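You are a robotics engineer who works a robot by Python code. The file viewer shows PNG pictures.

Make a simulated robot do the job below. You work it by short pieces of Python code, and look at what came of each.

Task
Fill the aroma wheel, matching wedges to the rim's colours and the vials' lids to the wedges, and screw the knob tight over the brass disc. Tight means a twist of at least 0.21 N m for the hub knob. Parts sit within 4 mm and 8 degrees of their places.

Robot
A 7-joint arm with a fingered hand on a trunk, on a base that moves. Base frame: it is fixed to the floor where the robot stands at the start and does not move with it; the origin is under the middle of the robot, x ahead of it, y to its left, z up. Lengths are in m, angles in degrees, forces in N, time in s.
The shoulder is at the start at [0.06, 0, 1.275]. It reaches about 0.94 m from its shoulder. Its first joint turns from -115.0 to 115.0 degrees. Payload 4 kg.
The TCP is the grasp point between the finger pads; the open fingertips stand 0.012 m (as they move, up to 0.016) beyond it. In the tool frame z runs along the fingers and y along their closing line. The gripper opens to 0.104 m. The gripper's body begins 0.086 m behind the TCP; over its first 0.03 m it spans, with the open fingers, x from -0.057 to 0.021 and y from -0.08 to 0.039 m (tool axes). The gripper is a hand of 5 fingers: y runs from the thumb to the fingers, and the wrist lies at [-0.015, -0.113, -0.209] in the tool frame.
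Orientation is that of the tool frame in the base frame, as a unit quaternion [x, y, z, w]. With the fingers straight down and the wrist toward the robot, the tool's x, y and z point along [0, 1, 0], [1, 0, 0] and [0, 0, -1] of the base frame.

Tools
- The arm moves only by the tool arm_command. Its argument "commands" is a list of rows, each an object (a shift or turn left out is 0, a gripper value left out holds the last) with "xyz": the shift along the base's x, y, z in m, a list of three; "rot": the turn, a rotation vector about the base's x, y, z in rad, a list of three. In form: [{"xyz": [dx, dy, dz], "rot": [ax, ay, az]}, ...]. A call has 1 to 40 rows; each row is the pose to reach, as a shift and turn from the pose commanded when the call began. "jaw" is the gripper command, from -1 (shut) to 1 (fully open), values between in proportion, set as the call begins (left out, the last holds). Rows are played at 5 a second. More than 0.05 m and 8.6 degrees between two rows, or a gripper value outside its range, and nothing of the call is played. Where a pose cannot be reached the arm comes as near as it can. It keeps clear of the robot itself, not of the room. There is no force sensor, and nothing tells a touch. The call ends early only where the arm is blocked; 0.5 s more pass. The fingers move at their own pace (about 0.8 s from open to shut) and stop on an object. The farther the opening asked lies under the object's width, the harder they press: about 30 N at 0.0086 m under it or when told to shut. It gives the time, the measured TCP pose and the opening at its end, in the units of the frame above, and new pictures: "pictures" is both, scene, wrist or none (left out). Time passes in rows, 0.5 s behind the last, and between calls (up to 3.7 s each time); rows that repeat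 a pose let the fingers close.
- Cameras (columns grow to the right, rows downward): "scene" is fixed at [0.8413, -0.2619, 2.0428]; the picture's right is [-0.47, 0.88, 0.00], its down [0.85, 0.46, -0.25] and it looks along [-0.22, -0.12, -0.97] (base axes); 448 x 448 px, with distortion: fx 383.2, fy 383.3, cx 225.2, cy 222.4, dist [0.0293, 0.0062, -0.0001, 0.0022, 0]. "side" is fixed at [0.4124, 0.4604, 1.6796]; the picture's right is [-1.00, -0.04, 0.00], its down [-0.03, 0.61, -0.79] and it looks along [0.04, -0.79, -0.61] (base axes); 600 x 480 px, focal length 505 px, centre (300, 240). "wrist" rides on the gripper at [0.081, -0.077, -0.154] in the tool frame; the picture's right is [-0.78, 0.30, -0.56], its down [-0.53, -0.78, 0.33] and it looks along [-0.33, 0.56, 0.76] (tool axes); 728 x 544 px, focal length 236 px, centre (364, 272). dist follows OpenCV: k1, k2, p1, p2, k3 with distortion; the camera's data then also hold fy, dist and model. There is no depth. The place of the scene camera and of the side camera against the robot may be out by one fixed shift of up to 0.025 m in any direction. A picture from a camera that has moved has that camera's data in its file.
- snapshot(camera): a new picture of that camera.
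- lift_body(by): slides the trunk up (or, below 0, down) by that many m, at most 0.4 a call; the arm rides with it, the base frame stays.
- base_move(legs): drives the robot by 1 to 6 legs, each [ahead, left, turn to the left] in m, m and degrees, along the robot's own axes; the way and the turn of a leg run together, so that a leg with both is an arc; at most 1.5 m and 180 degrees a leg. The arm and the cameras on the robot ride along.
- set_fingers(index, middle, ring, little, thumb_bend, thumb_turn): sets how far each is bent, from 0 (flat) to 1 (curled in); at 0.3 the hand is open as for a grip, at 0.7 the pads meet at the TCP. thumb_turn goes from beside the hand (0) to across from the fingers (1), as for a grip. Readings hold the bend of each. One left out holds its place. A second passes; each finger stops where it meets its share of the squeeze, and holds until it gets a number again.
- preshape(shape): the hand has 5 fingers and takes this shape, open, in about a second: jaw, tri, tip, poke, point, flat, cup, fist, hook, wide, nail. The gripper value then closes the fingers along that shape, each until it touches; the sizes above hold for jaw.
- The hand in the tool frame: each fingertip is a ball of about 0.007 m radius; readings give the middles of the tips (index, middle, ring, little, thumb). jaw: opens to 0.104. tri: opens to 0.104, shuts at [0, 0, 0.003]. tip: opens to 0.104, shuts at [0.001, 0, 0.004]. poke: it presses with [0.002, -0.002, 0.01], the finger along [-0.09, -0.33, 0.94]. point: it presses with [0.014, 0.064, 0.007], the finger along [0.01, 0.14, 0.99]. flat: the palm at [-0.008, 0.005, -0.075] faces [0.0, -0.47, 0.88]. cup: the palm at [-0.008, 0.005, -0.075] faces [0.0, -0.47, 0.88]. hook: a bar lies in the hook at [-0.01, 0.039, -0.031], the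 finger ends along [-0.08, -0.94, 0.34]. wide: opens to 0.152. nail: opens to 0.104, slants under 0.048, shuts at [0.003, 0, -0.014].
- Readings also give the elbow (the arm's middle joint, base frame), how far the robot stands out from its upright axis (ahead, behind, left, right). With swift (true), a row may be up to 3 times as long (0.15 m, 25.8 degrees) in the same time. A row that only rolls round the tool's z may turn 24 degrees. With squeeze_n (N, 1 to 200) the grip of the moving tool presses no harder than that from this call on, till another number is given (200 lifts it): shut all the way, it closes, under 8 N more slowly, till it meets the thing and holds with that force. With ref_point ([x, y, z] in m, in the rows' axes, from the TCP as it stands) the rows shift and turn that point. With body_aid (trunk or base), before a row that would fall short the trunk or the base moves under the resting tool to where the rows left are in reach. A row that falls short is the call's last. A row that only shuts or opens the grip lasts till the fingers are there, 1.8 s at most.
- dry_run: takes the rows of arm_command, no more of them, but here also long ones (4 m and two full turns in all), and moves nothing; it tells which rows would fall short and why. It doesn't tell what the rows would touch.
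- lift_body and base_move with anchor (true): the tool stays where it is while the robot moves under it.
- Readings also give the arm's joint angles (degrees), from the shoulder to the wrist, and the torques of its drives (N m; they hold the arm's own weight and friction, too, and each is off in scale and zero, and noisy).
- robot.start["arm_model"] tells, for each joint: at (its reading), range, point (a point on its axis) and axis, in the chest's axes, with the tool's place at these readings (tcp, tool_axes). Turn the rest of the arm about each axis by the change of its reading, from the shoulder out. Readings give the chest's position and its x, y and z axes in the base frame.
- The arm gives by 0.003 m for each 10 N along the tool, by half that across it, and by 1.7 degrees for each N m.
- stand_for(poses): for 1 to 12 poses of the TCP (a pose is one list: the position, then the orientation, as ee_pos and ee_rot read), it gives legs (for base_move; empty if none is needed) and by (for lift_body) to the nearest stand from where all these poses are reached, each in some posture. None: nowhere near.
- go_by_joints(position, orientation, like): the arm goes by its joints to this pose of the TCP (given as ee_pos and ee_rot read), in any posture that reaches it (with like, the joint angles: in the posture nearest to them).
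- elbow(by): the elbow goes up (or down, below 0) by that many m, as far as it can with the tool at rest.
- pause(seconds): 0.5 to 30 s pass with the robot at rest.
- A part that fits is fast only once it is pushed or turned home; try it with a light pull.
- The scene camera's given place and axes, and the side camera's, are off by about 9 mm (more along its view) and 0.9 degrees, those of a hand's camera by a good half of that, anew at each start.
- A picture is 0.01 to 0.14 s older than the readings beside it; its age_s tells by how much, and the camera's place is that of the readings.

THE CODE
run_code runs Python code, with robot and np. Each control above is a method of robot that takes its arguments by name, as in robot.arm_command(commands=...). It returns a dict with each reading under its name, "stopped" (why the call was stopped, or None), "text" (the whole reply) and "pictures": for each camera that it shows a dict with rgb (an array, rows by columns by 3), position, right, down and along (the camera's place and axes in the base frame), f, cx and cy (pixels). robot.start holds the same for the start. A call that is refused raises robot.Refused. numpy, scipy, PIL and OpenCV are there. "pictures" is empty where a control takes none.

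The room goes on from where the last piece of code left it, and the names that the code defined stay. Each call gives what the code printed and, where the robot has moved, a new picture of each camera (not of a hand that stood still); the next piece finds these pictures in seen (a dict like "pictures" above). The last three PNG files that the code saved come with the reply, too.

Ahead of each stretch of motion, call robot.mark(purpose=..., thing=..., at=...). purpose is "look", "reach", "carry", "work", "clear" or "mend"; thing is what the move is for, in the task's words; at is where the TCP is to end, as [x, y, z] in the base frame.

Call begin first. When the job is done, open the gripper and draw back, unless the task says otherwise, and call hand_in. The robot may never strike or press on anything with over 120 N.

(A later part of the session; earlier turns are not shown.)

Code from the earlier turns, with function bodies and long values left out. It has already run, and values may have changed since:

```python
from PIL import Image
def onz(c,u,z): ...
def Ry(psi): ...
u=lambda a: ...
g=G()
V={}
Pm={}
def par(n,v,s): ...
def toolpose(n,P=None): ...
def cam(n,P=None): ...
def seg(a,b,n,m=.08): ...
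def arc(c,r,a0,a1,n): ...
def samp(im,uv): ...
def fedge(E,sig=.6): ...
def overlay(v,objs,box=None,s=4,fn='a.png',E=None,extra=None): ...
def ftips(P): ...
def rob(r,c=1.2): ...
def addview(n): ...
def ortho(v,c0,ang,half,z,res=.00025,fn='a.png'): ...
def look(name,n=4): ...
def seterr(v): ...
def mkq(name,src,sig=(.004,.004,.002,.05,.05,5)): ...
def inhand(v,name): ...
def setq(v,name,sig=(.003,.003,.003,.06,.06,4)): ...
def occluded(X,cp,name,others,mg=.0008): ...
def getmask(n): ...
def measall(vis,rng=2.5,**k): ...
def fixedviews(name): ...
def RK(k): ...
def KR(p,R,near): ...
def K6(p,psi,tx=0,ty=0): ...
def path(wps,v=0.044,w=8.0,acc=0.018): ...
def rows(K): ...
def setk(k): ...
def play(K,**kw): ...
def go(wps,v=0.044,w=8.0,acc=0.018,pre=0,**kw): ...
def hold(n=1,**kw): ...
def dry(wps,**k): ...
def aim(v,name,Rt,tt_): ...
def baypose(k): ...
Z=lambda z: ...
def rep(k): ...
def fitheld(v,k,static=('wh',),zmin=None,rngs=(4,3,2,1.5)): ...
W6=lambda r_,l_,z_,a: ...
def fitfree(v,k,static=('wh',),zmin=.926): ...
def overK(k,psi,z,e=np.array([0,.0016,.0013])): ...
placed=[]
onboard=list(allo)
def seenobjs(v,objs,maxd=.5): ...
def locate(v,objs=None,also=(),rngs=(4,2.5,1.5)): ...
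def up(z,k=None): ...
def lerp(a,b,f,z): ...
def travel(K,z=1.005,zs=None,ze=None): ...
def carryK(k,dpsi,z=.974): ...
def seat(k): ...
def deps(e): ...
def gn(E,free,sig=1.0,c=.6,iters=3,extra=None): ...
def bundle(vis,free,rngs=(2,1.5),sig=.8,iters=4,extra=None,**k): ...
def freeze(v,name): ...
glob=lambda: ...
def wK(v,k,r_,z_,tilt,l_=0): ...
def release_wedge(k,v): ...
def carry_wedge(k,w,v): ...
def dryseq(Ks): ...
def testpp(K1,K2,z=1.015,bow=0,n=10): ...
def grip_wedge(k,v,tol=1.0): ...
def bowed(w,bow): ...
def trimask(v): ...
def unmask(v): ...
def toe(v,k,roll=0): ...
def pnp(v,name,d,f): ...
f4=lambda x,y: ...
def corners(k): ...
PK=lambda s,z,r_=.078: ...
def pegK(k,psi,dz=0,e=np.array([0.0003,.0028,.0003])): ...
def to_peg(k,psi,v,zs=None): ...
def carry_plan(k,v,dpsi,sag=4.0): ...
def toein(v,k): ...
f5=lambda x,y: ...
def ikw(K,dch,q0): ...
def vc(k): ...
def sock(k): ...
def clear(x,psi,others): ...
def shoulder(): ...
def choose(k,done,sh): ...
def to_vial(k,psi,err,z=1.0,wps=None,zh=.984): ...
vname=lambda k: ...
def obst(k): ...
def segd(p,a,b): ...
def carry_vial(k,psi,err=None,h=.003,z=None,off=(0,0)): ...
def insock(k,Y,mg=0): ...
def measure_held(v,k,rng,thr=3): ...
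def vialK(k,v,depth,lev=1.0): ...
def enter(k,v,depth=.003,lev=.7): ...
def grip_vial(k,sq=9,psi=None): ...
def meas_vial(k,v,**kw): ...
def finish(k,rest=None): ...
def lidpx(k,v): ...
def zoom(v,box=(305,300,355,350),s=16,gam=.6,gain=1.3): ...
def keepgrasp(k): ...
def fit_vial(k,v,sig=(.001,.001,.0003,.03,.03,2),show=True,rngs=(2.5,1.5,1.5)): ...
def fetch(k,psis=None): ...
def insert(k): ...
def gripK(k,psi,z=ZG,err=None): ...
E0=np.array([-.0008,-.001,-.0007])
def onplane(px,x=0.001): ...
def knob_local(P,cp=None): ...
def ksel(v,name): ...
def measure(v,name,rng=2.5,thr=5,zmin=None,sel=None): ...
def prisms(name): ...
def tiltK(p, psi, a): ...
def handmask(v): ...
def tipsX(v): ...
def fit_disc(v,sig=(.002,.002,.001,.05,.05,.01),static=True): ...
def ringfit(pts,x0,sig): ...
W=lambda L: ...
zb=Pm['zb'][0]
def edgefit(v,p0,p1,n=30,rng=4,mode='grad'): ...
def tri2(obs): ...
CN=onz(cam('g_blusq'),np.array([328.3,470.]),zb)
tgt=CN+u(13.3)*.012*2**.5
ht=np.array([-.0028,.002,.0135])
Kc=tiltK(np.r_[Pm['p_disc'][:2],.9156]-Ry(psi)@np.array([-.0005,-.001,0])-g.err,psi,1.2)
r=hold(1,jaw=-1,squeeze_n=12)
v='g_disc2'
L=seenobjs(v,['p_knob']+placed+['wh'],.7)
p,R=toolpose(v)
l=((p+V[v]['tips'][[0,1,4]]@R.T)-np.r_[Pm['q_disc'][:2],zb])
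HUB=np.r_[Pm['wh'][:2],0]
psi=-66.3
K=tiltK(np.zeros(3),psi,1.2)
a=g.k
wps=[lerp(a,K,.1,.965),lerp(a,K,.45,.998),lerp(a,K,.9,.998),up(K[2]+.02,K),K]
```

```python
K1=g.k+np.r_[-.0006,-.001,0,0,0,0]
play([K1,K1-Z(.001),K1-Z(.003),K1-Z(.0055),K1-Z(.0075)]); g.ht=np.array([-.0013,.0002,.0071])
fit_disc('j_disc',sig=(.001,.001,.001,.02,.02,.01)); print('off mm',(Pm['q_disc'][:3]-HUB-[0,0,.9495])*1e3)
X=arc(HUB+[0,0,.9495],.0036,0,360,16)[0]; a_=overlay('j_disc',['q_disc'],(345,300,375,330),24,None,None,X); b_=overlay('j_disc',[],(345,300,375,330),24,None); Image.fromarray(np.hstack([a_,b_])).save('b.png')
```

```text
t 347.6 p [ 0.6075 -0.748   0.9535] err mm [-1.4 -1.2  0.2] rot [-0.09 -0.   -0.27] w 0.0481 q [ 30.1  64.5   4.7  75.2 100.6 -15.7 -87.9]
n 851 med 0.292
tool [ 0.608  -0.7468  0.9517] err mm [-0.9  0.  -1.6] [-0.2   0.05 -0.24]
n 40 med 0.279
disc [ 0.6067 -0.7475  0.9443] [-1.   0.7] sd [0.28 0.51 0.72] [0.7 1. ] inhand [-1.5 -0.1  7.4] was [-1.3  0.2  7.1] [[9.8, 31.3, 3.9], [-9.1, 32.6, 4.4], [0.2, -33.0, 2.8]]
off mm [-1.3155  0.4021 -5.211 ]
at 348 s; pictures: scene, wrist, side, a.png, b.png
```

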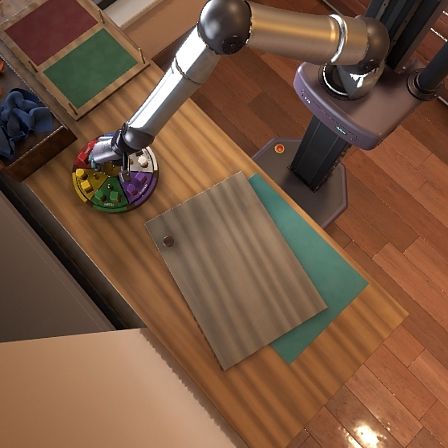

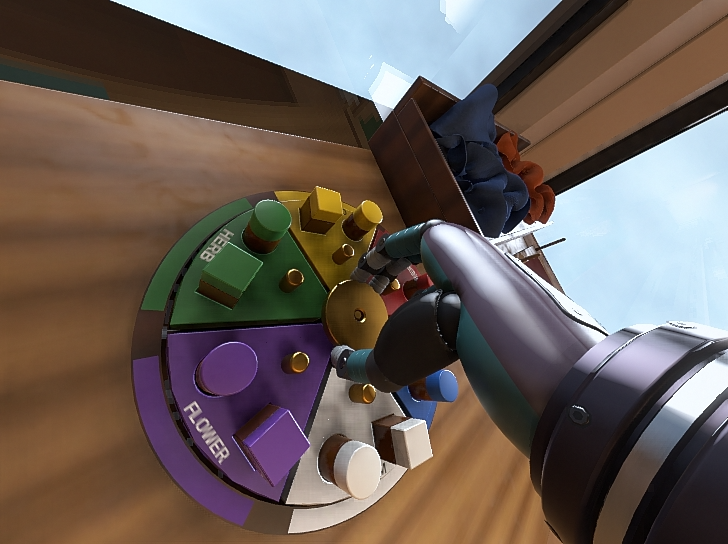

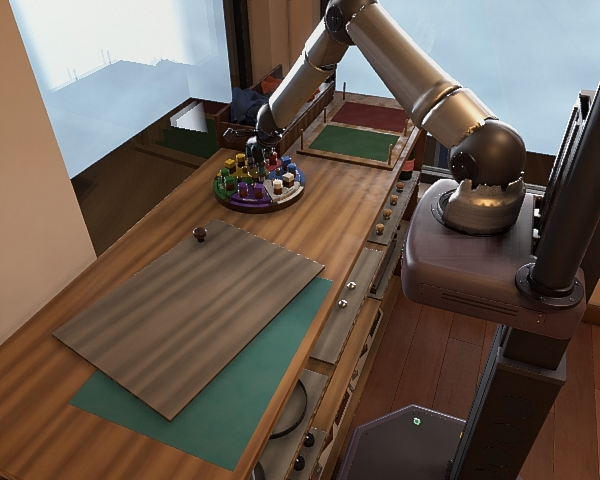

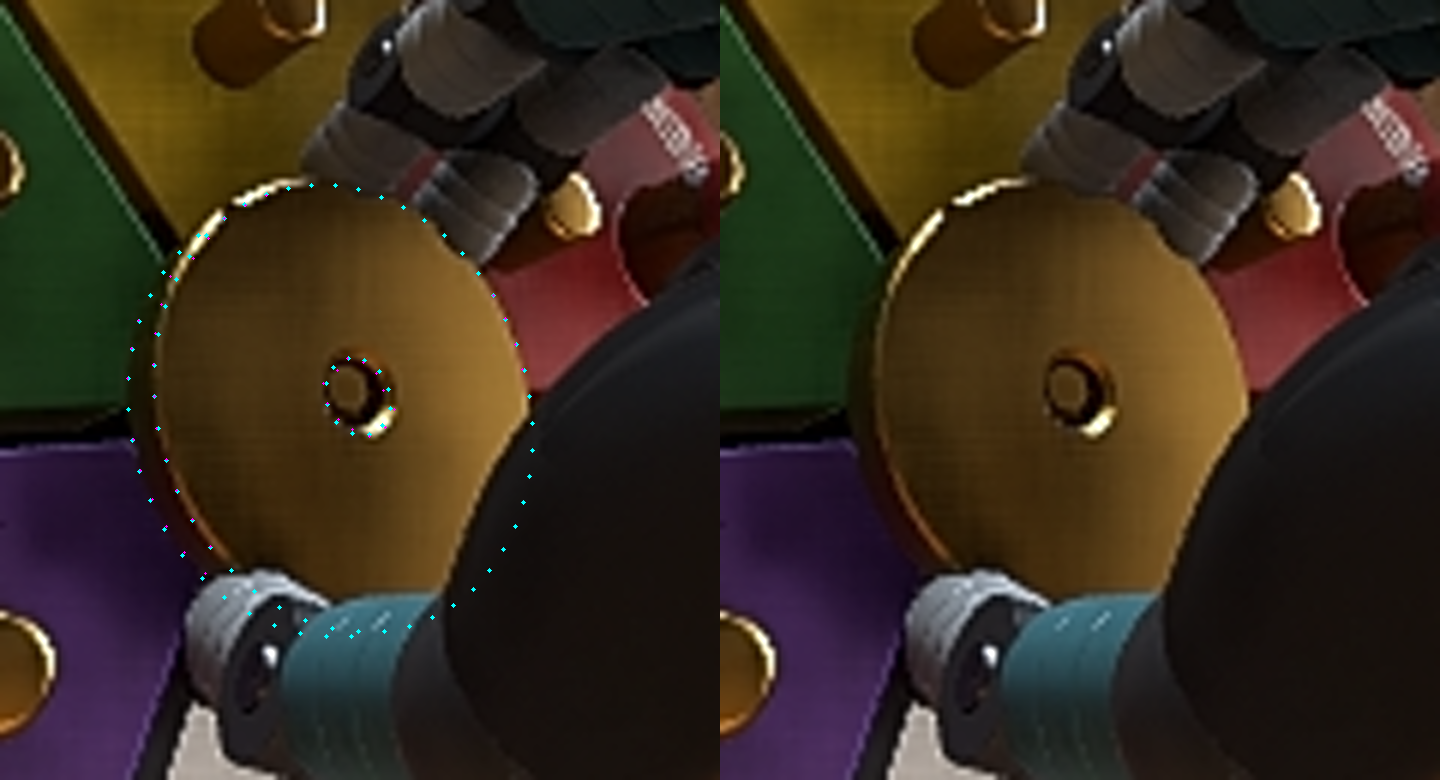

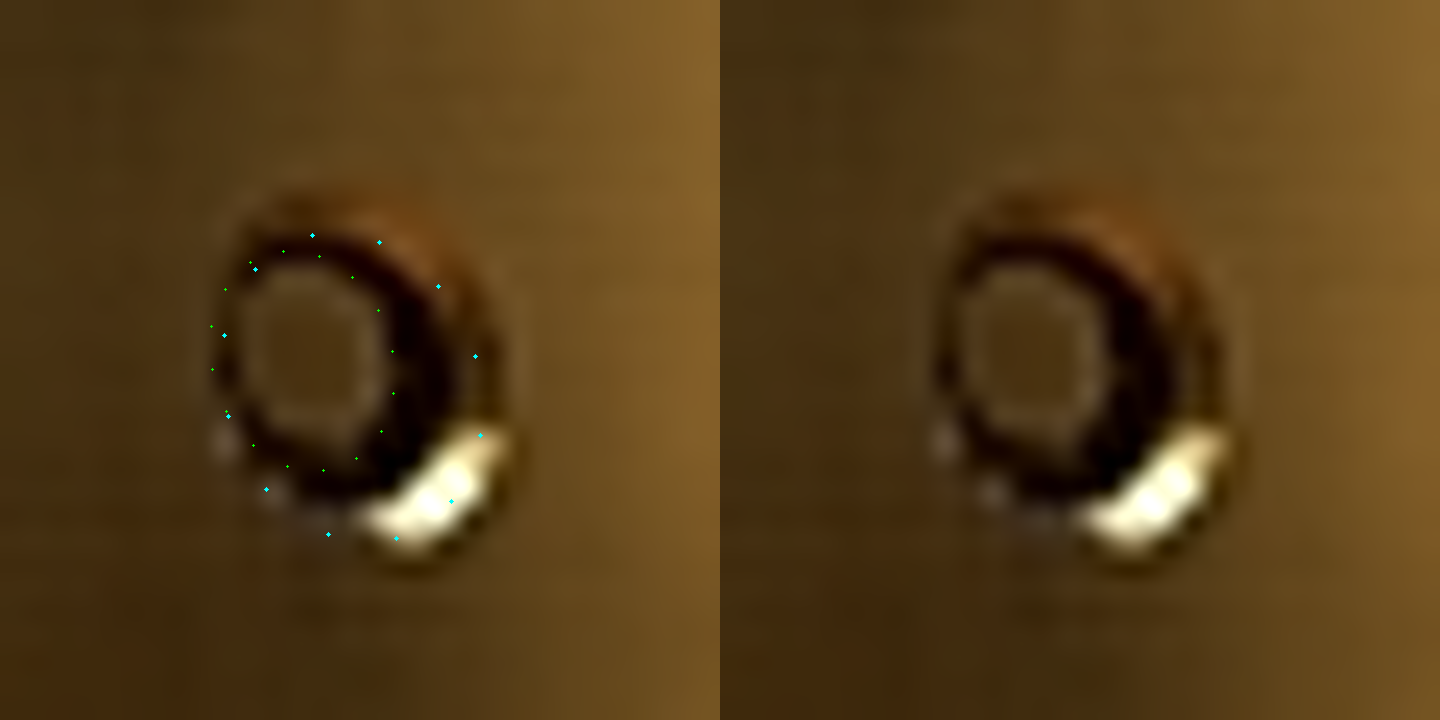

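```python
go([g.k+np.r_[.0007,-.0002,-.0092,0,0,0]],v=.005,acc=.004)
robot.mark(purpose='clear',thing='brass disc',at=[float(x) for x in up(.99)[:3]])
hold(1,jaw=.23); v='r_disc'; look(v); handmask(v); L=seenobjs(v,onboard+placed+['wh'],.7)
par('q_disc',[*HUB[:2],.9322,0,0,0],np.array([.002,.002,.002,.03,.03,.01])); V[v]['occ']=['q_disc']; bundle({v:L},['v_'+v],(4,2.5,1.5)); seterr(v); V[v]['occ']=[]
sd=bundle({v:['q_disc']},['q_disc'],(3,2,1.5)); print((Pm['q_disc'][:3]-HUB)*1e3,np.degrees(Pm['q_disc'][3:5]),sd)
overlay(v,['q_disc'],(300,250,420,380),6,'b.png',g.E)
PKn=np.array([-.0003,0,0]); psi=-8
Kk=tiltK(np.r_[Pm['p_knob'][:2],.958]-Ry(psi)@PKn-E0,psi,1.5); a=g.k
wps=[up(.975),lerp(a,Kk,.15,.995),lerp(a,Kk,.6,.995),lerp(a,Kk,.95,.972),Kk]; dry(wps)
```

```text
t 348.4 p [ 0.6099 -0.7471  0.9447] err mm [ 0.3 -0.1  0.6] rot [-0.22  0.09 -0.27] w 0.0481 q [ 29.6  65.6   3.9  74.5  99.7 -15.3 -86.5]
t 349.9 p [ 0.6095 -0.7468  0.9443] err mm [-0.1  0.2  0.2] rot [-0.09 -0.   -0.16] w 0.0662 q [ 29.8  65.7   4.2  74.5 100.  -15.4 -86.9]
n 817 med 0.322
tool [ 0.6084 -0.7469  0.9433] err mm [-1.3  0.1 -0.8] [-0.09  0.07 -0.27]
n 60 med 0.26
[ -0.0943  -0.4933 932.0726] [-0.6245  0.8083] {'q_disc': array([0.0003, 0.0006, 0.0009, 0.0141, 0.0178, 0.01  ])}
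every row is in reach
at 350 s; pictures: scene, wrist, side, b.png
```

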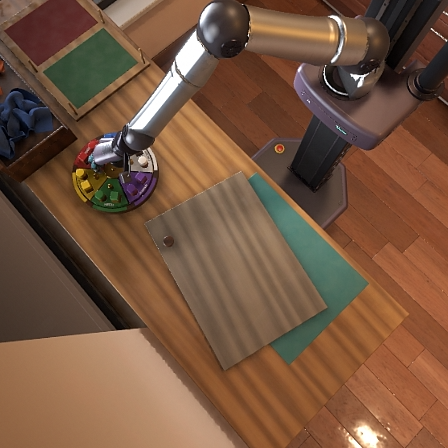

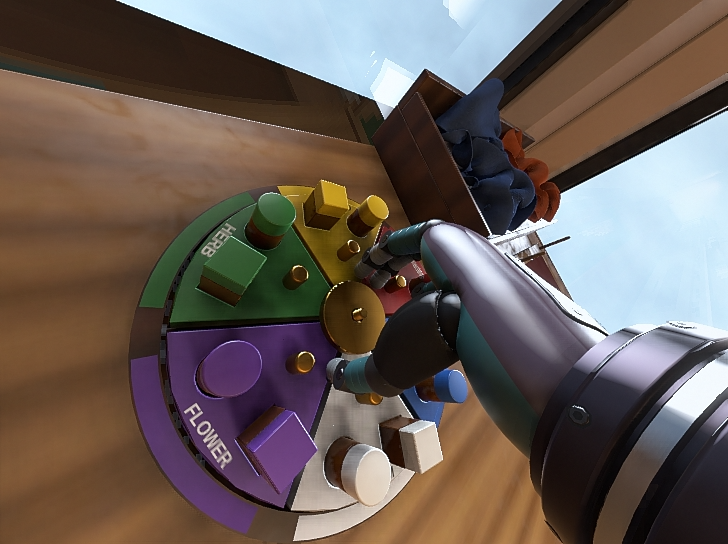

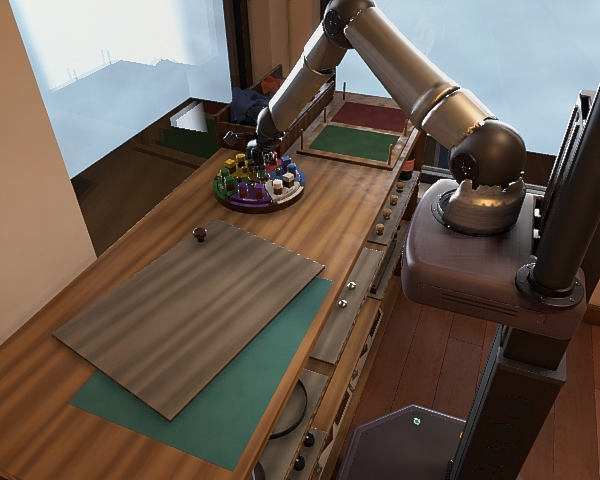

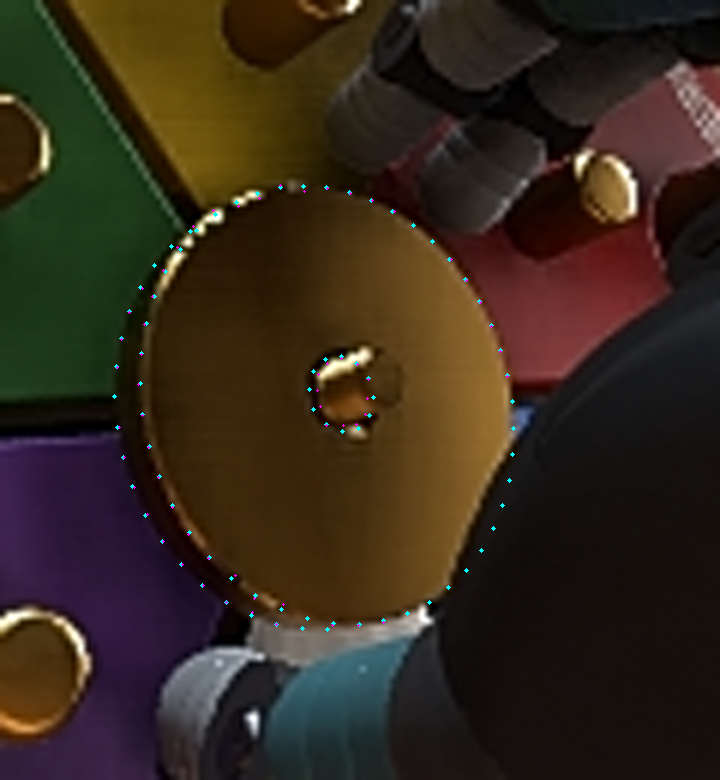

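```python
par('Q_disc',Pm['q_disc'],np.array([.001,.001,.001,.02,.02,.01])); placed.append('Q_disc')
robot.mark(purpose='reach',thing='hub knob',at=[float(x) for x in np.r_[Pm['p_knob'][:2],.9345]])
go(wps); v='h_knob'; look(v); handmask(v); L=seenobjs(v,onboard+placed+['wh'],.7); bundle({v:L},['v_'+v],(4,2.5,1.5)); seterr(v)
k0=Pm['p_knob'].copy(); bundle({v:['p_knob']},['p_knob'],(2,1.5)); print(k0,Pm['p_knob'])
overlay(v,['p_knob'],(280,220,440,400),5,'a.png',g.E,tipsX(v))
Ks=[up(.935),up(1.02),K6(HUB+[0,0,1.02],30)]+[K6(HUB+[0,0,.97],p) for p in np.linspace(30,-130,21)]; dryseq(Ks)
```

```text
t 353.3 p [ 0.7205 -0.4932  0.958 ] err mm [-2.6 -0.9 -0.7] rot [-0.13  0.13  0.05] w 0.0653 q [ 27.7  62.3  25.3  87.7  55.7  -3.1 -89.5]
n 319 med 0.378
tool [ 0.7207 -0.4941  0.9561] err mm [-2.5 -1.9 -2.6] [-0.17  0.06  0.23]
n 53 med 0.366
[ 0.7223 -0.4936 -0.    ] [ 0.7224 -0.4937  0.    ]
every row is in reach
at 353 s; pictures: scene, wrist, side, a.png
```

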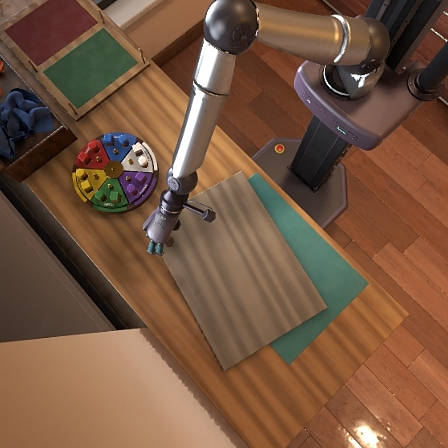

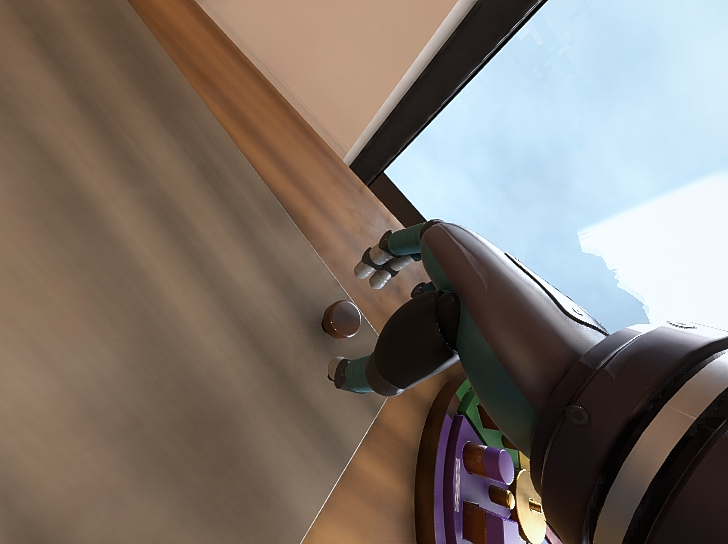

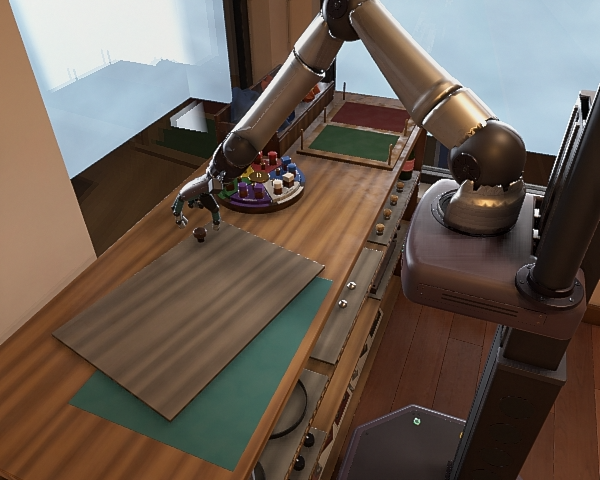

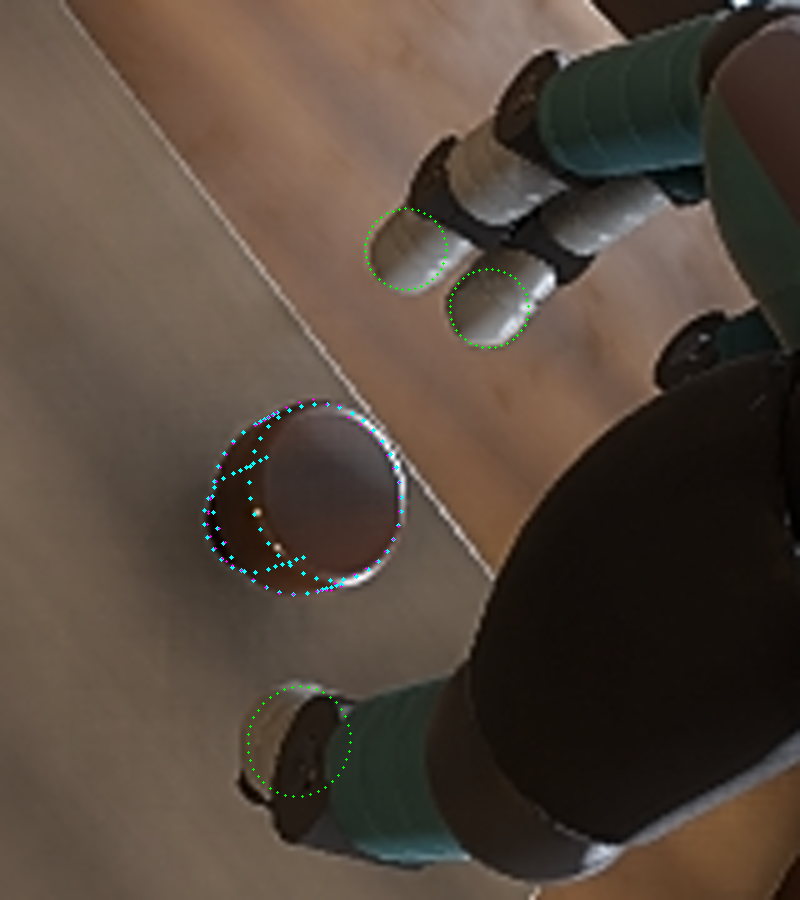

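```python
err=.6*g.err+.4*E0
Kg=tiltK(np.r_[Pm['p_knob'][:2],.9338]-Ry(psi)@PKn-err,psi,1.5)
go([up(g.k[2]-.01,Kg),Kg],v=.02,acc=.012,jaw=-.2); r=hold(1,jaw=-1,squeeze_n=12); print(np.array(r['fingertips'])[[0,1,4]]*1e3)
v='g_knob'; look(v); handmask(v); L=seenobjs(v,placed+['wh'],.7); mkq('q_knob','p_knob',(.002,.002,.0003,.03,.03,.01)); bundle({v:L+['q_knob']},['v_'+v,'q_knob'],(4,2.5,1.5)); seterr(v); print(Pm['q_knob'],inhand(v,'q_knob'),g.hR[:,2])
p,R=toolpose(v); l=((p+V[v]['tips'][[0,1,4]]@R.T)-np.r_[Pm['q_knob'][:2],zb]); print('tips r,z',np.c_[np.linalg.norm(l[:,:2],axis=1),l[:,2]]*1e3)
a_=overlay(v,['q_knob'],(315,270,405,365),8,None,g.E,tipsX(v)); b_=overlay(v,[],(315,270,405,365),8,None); Image.fromarray(np.hstack([a_,b_])).save('a.png')
```

```text
t 354.4 p [ 0.7252 -0.4912  0.9343] err mm [ 1.   0.6 -1.4] rot [-0.13  0.13  0.05] w 0.0421 q [ 30.4  67.   29.8  86.2  57.   -6.5 -95.3]
t 355.7 p [ 0.7251 -0.4912  0.9343] err mm [ 0.9  0.6 -1.4] rot [-0.13  0.13  0.05] w 0.0227 q [ 30.5  67.   29.8  86.2  56.9  -6.5 -95.3]
[[  8.4  16.7   3.6]
 [-10.   19.    3.6]
 [  0.  -20.8   3.1]]
n 160 med 0.285
tool [ 0.723  -0.4933  0.9339] err mm [-1.3 -1.4 -1.8] [-0.13  0.13  0.1 ]
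[ 0.7228 -0.4942  0.9093  0.0091  0.0077  0.    ] [-0.0009 -0.0007  0.0246] [-0.0105  0.0332 -0.9994]
tips r,z [[19.2785 21.3982]
 [21.178  21.5018]
 [20.6703 21.0074]]
at 356 s; pictures: scene, wrist, side, a.png
```

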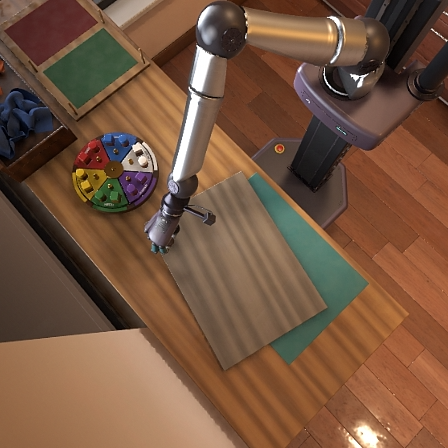

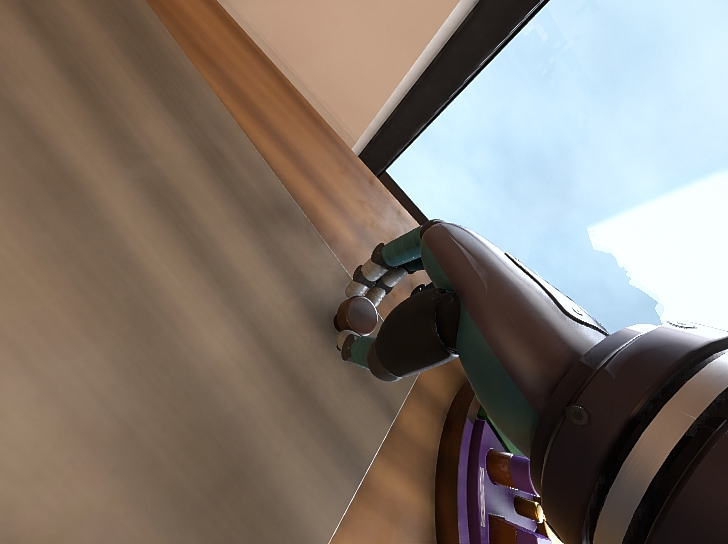

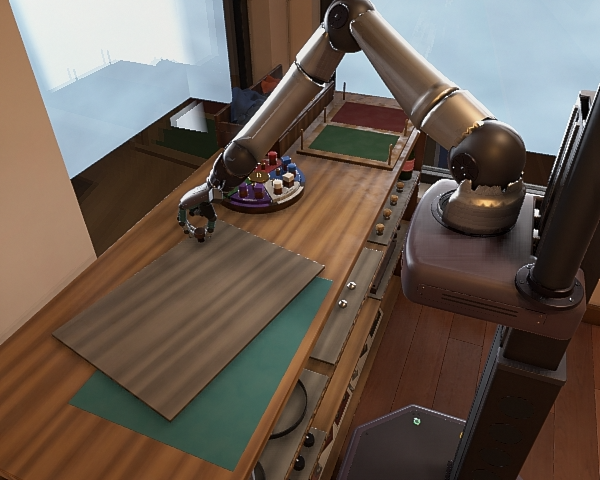

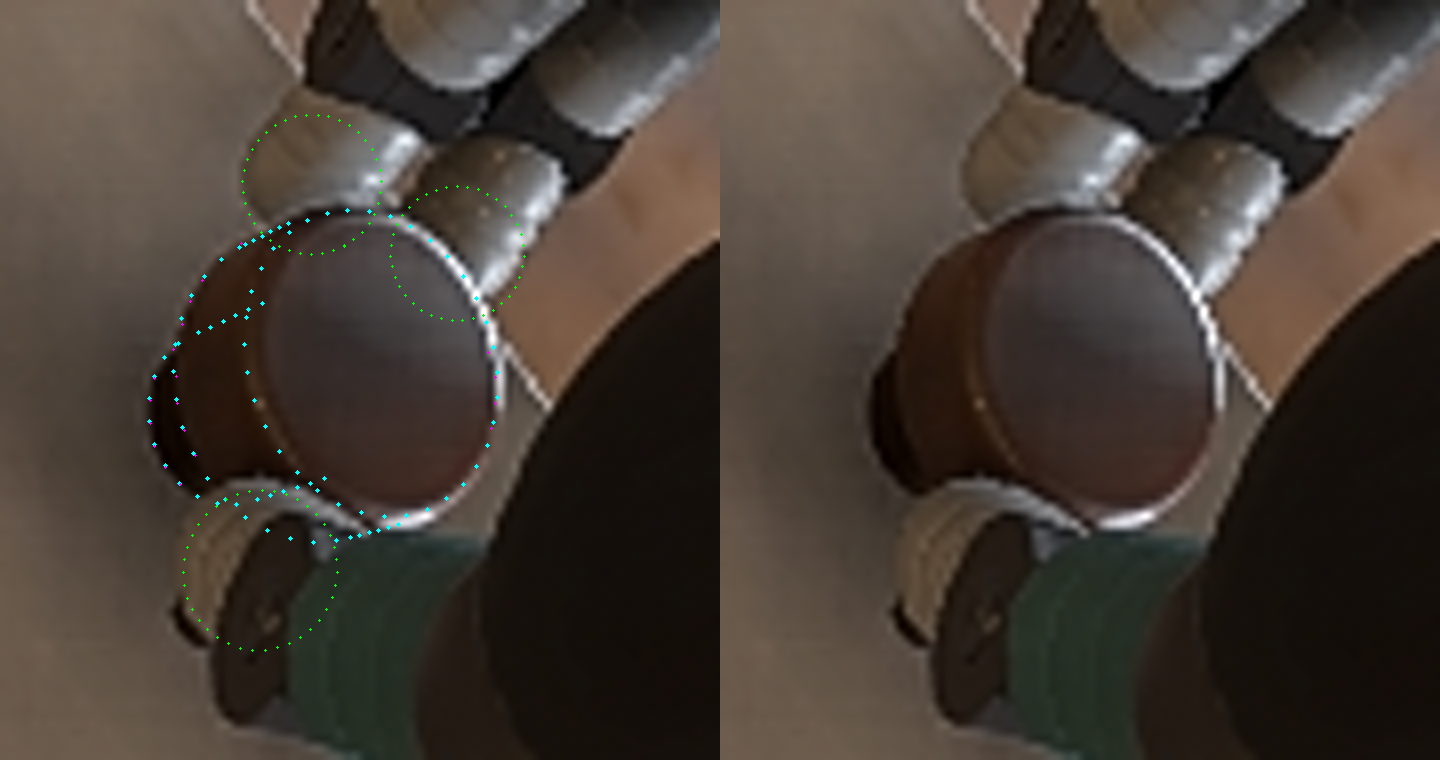

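```python
GK=dict(ht=g.ht.copy(),hR=g.hR.copy()); psi=28
K=tiltK(np.zeros(3),psi,1.5); K[:3]=HUB+[0,0,.953]-RK(K)@g.ht-E0; a=g.k
wps=[up(a[2]+.025),lerp(a,K,.2,.995),lerp(a,K,.55,1.008),lerp(a,K,.92,1.006),up(K[2]+.014,K),K]
def fit_knob(v,sig=(.001,.001,.0005,.04,.04,.01),fx=False):
    look(v); handmask(v); L=seenobjs(v,placed+['wh'],.7); setq(v,'q_knob',sig); V[v]['occ']=['q_knob']; bundle({v:L},['v_'+v],(4,2.5,1.5)); seterr(v); V[v]['occ']=[]
    h0=g.ht.copy(); setq(v,'q_knob',sig); D={v:['q_knob']}
    if fx: fixedviews(v); D['D'+v]=['q_knob']
    sd=bundle(D,['q_knob'],(2.5,2,1.5)); t=Pm['q_knob']
    print('knob-hub mm',((t[:3]-HUB)*1e3).round(2),'tilt',np.degrees(t[3:5]).round(1),'sd',(sd['q_knob'][:3]*1e3).round(2),np.degrees(sd['q_knob'][3:5]).round(1),'inhand',(inhand(v,'q_knob')*1e3).round(1),'was',(h0*1e3).round(1),(V[v]['tips'][[0,1,4]]*1e3).round(1).tolist(),'tq',g.r['joint torques'])
    a_=overlay(v,['q_knob'],(315,270,405,365),8,None,g.E); b_=overlay(v,[],(315,270,405,365),8,None); Image.fromarray(np.hstack([a_,b_])).save('a.png')
if dry(wps,v=.04,acc=.015):
    robot.mark(purpose='carry',thing='hub knob',at=[float(x) for x in K[:3]-[0,0,.008]]); onboard.remove('p_knob')
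    go(wps,v=.04,acc=.015); fit_knob('i_knob'); fixedviews('i_knob'); overlay('Di_knob',['q_knob'],(230,145,290,200),14,'b.png')
```

```text
every row is in reach

t 359.2 p [ 0.6076 -0.7476  0.977 ] err mm [-0.8 -1.5 -1.3] rot [-0.16 -0.21  0.09] w 0.0225 q [  42.    79.     5.5   38.    36.7   66.  -104. ]
n 925 med 0.28
tool [ 0.6076 -0.7478  0.9762] err mm [-0.8 -1.8 -2.2] [-0.13 -0.12 -0.19]
n 16 med 0.244
knob-hub mm [  0.39  -1.06 951.71] tilt [ 0.  -0.3] sd [0.52 0.56 0.47] [1.6 1.4] inhand [-1.3 -0.5 24.5] was [-0.9 -0.7 24.6] [[7.8, 16.6, 3.9], [-10.0, 19.0, 3.6], [1.2, -20.8, 2.8]] tq [-2.08, -26.46, 1.69, -7.5, 0.91, 0.36, -0.17]
at 359 s; pictures: scene, wrist, side, a.png, b.png
```

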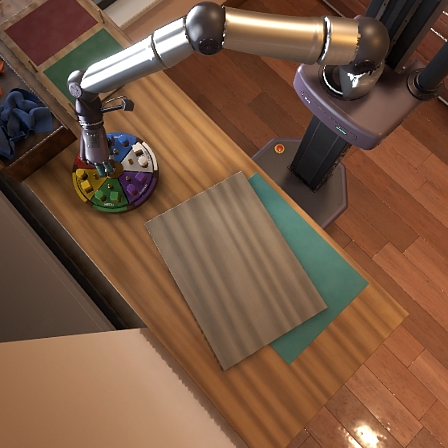

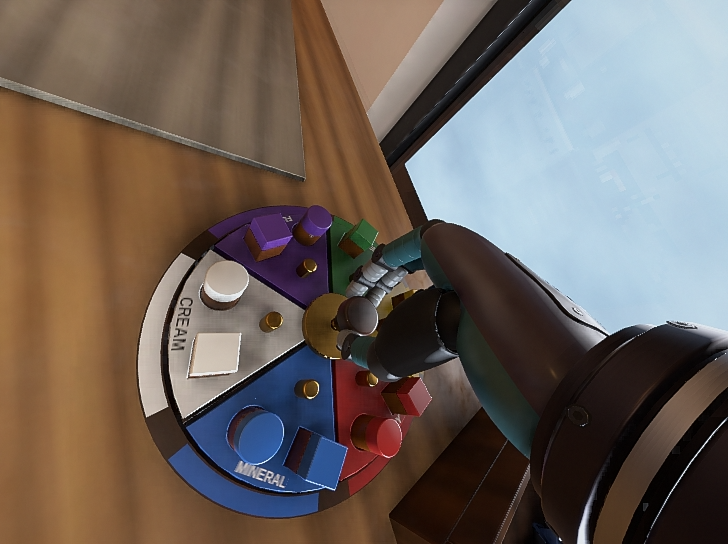

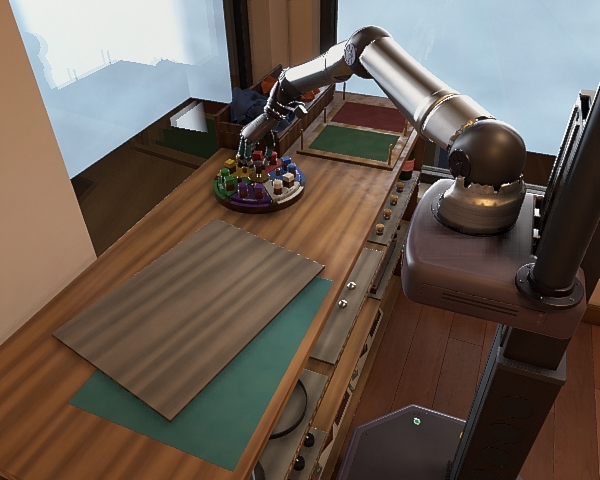

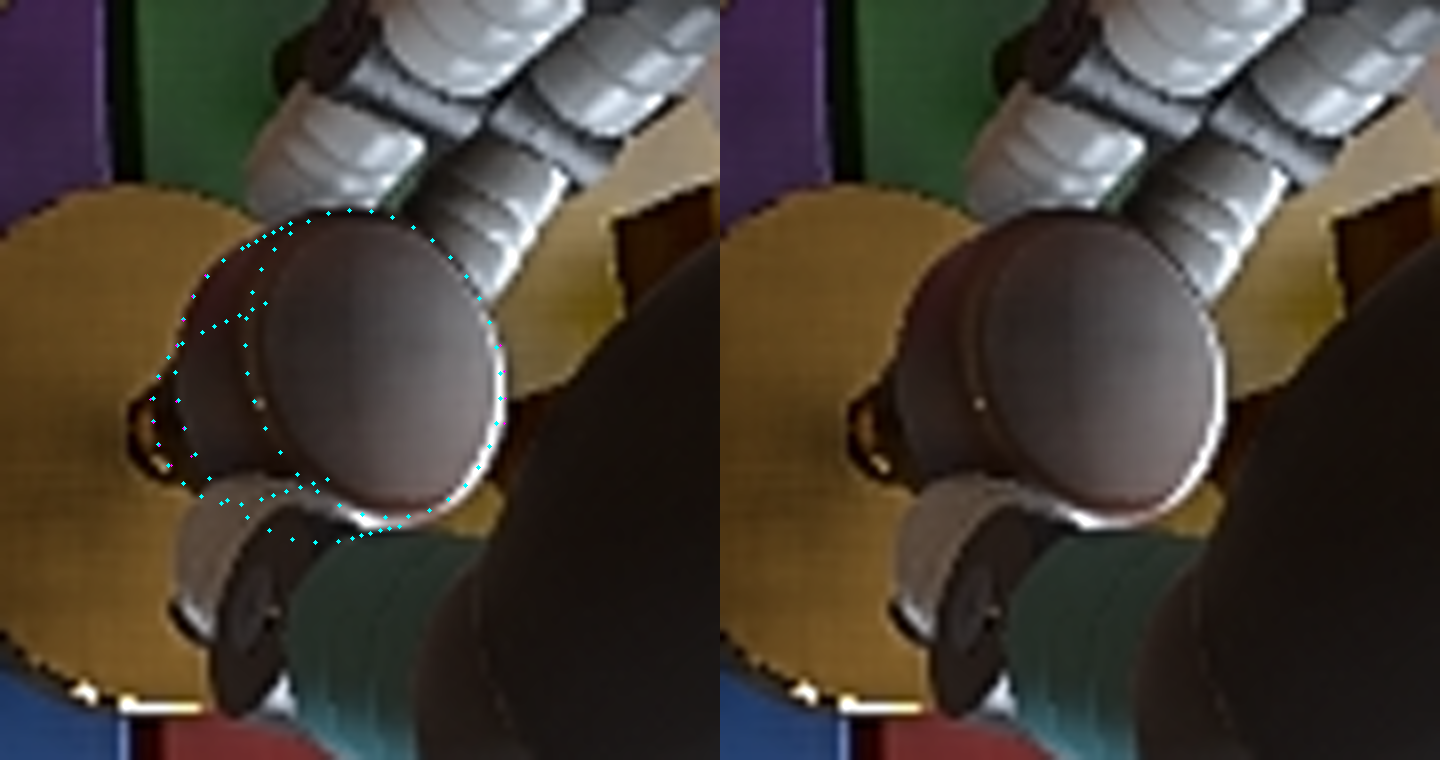

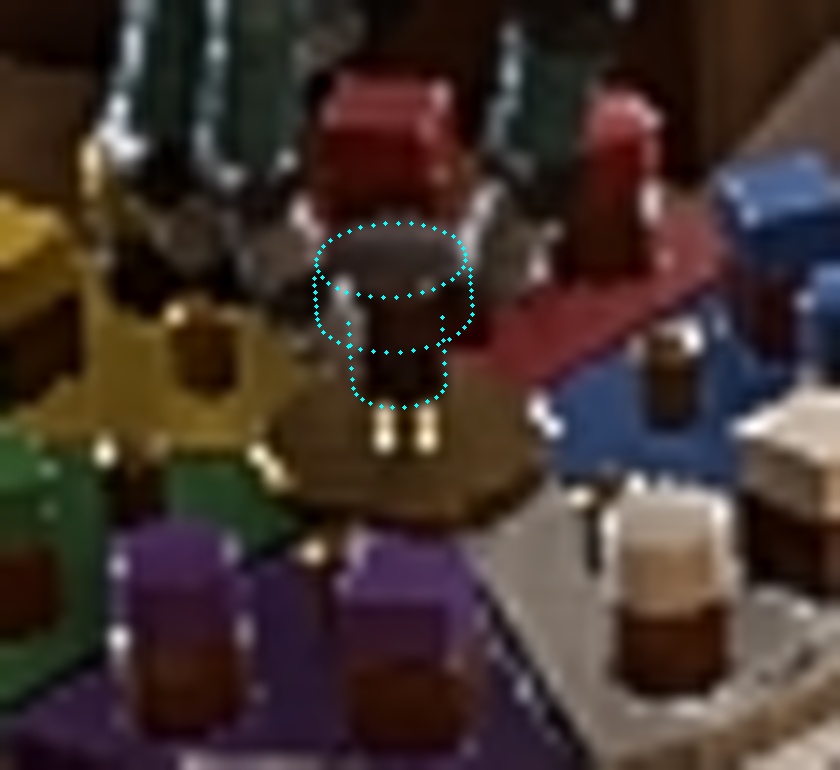

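```python
g.ht=(g.ht+GK['ht'])/2
K1=g.k+np.r_[-.0003,.0007,0,0,0,0]
play([K1,K1-Z(.001),K1-Z(.0025),K1-Z(.004),K1-Z(.0055)]); fit_knob('j_knob',sig=(.001,.001,.001,.04,.04,.01)); fixedviews('j_knob'); overlay('Dj_knob',['q_knob'],(230,145,290,200),14,'b.png')
```

```text
t 360.8 p [ 0.6081 -0.7452  0.9726] err mm [ 0.   0.2 -0.2] rot [-0.1  -0.11 -0.01] w 0.0225 q [  41.9   79.2    5.6   38.3   36.7   65.5 -104.2]
n 910 med 0.289
tool [ 0.608  -0.7461  0.972 ] err mm [-0.1 -0.8 -0.8] [-0.13 -0.11 -0.19]
n 16 med 0.283
knob-hub mm [  0.47   0.37 947.92] tilt [-0.4 -0.5] sd [0.66 0.59 0.82] [1.6 1.5] inhand [-1.4 -0.9 24.1] was [-1.1 -0.6 24.5] [[7.8, 16.6, 3.9], [-10.0, 19.0, 3.6], [1.2, -20.8, 2.8]] tq [-1.47, -26.27, 2.01, -7.26, 1.04, 0.47, -0.26]
at 361 s; pictures: scene, wrist, side, a.png, b.png
```

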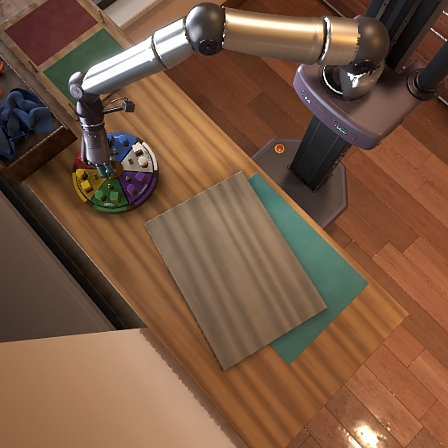

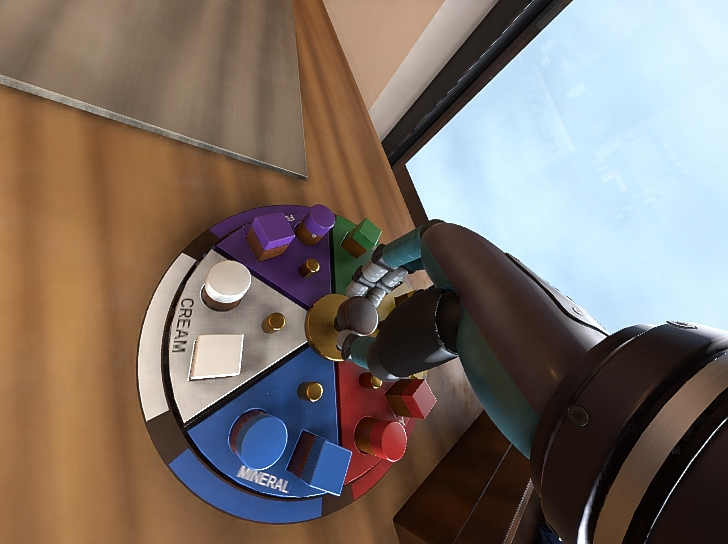

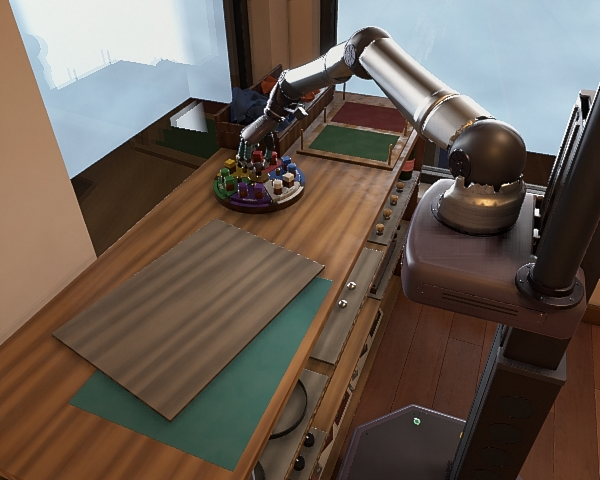

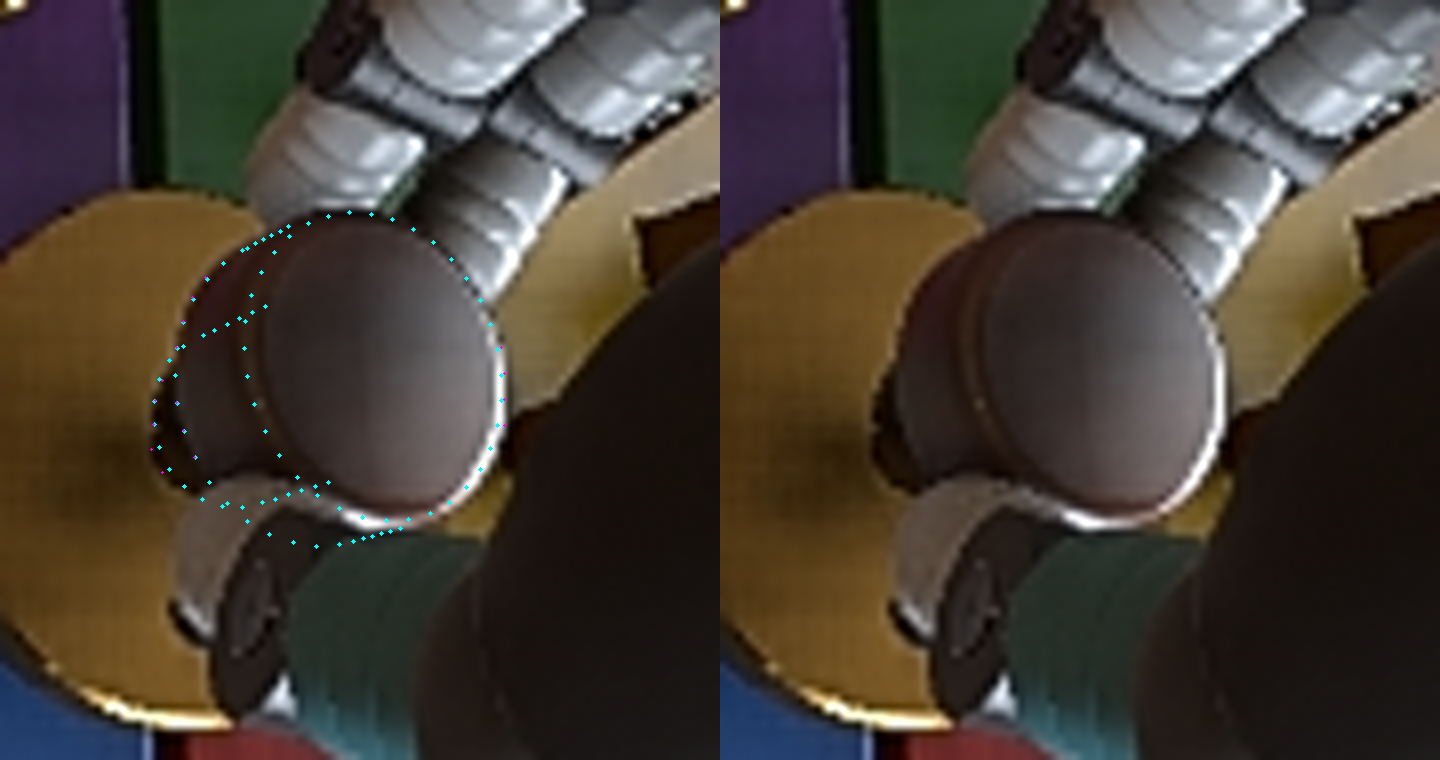

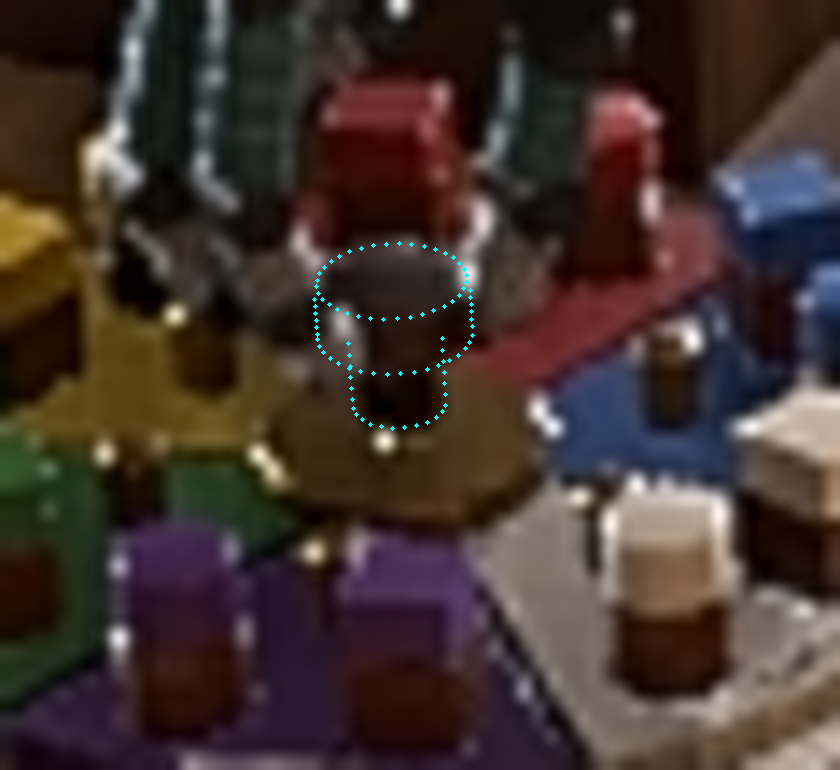

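```python
g.ht=np.array([-.0011,-.0006,.0245])
play([g.k-Z(d) for d in (.001,.0025,.0038,.0045)]); fit_knob('k_knob',sig=(.001,.001,.001,.04,.04,.01)); fixedviews('k_knob'); overlay('Dk_knob',['q_knob'],(230,145,290,200),14,'b.png')
```

```text
t 362.3 p [ 0.6083 -0.7464  0.9704] err mm [ 0.2 -1.   2.1] rot [-0.31 -0.25 -0.11] w 0.0228 q [  41.9   79.6    5.7   38.    36.7   65.4 -104.3]
n 919 med 0.293
tool [ 0.6079 -0.7466  0.97  ] err mm [-0.2 -1.2  1.7] [-0.18 -0.16 -0.27]
n 17 med 0.134
knob-hub mm [  0.53  -0.14 946.04] tilt [-0.2 -0.7] sd [0.61 0.56 0.82] [1.6 1.4] inhand [-1.4 -0.8 24. ] was [-1.1 -0.6 24.5] [[9.3, 17.0, 4.3], [-10.0, 19.0, 3.6], [1.2, -20.8, 2.8]] tq [-2.31, -23.33, 1.53, -6.61, 0.74, 0.37, -0.28]
at 362 s; pictures: scene, wrist, side, a.png, b.png
```

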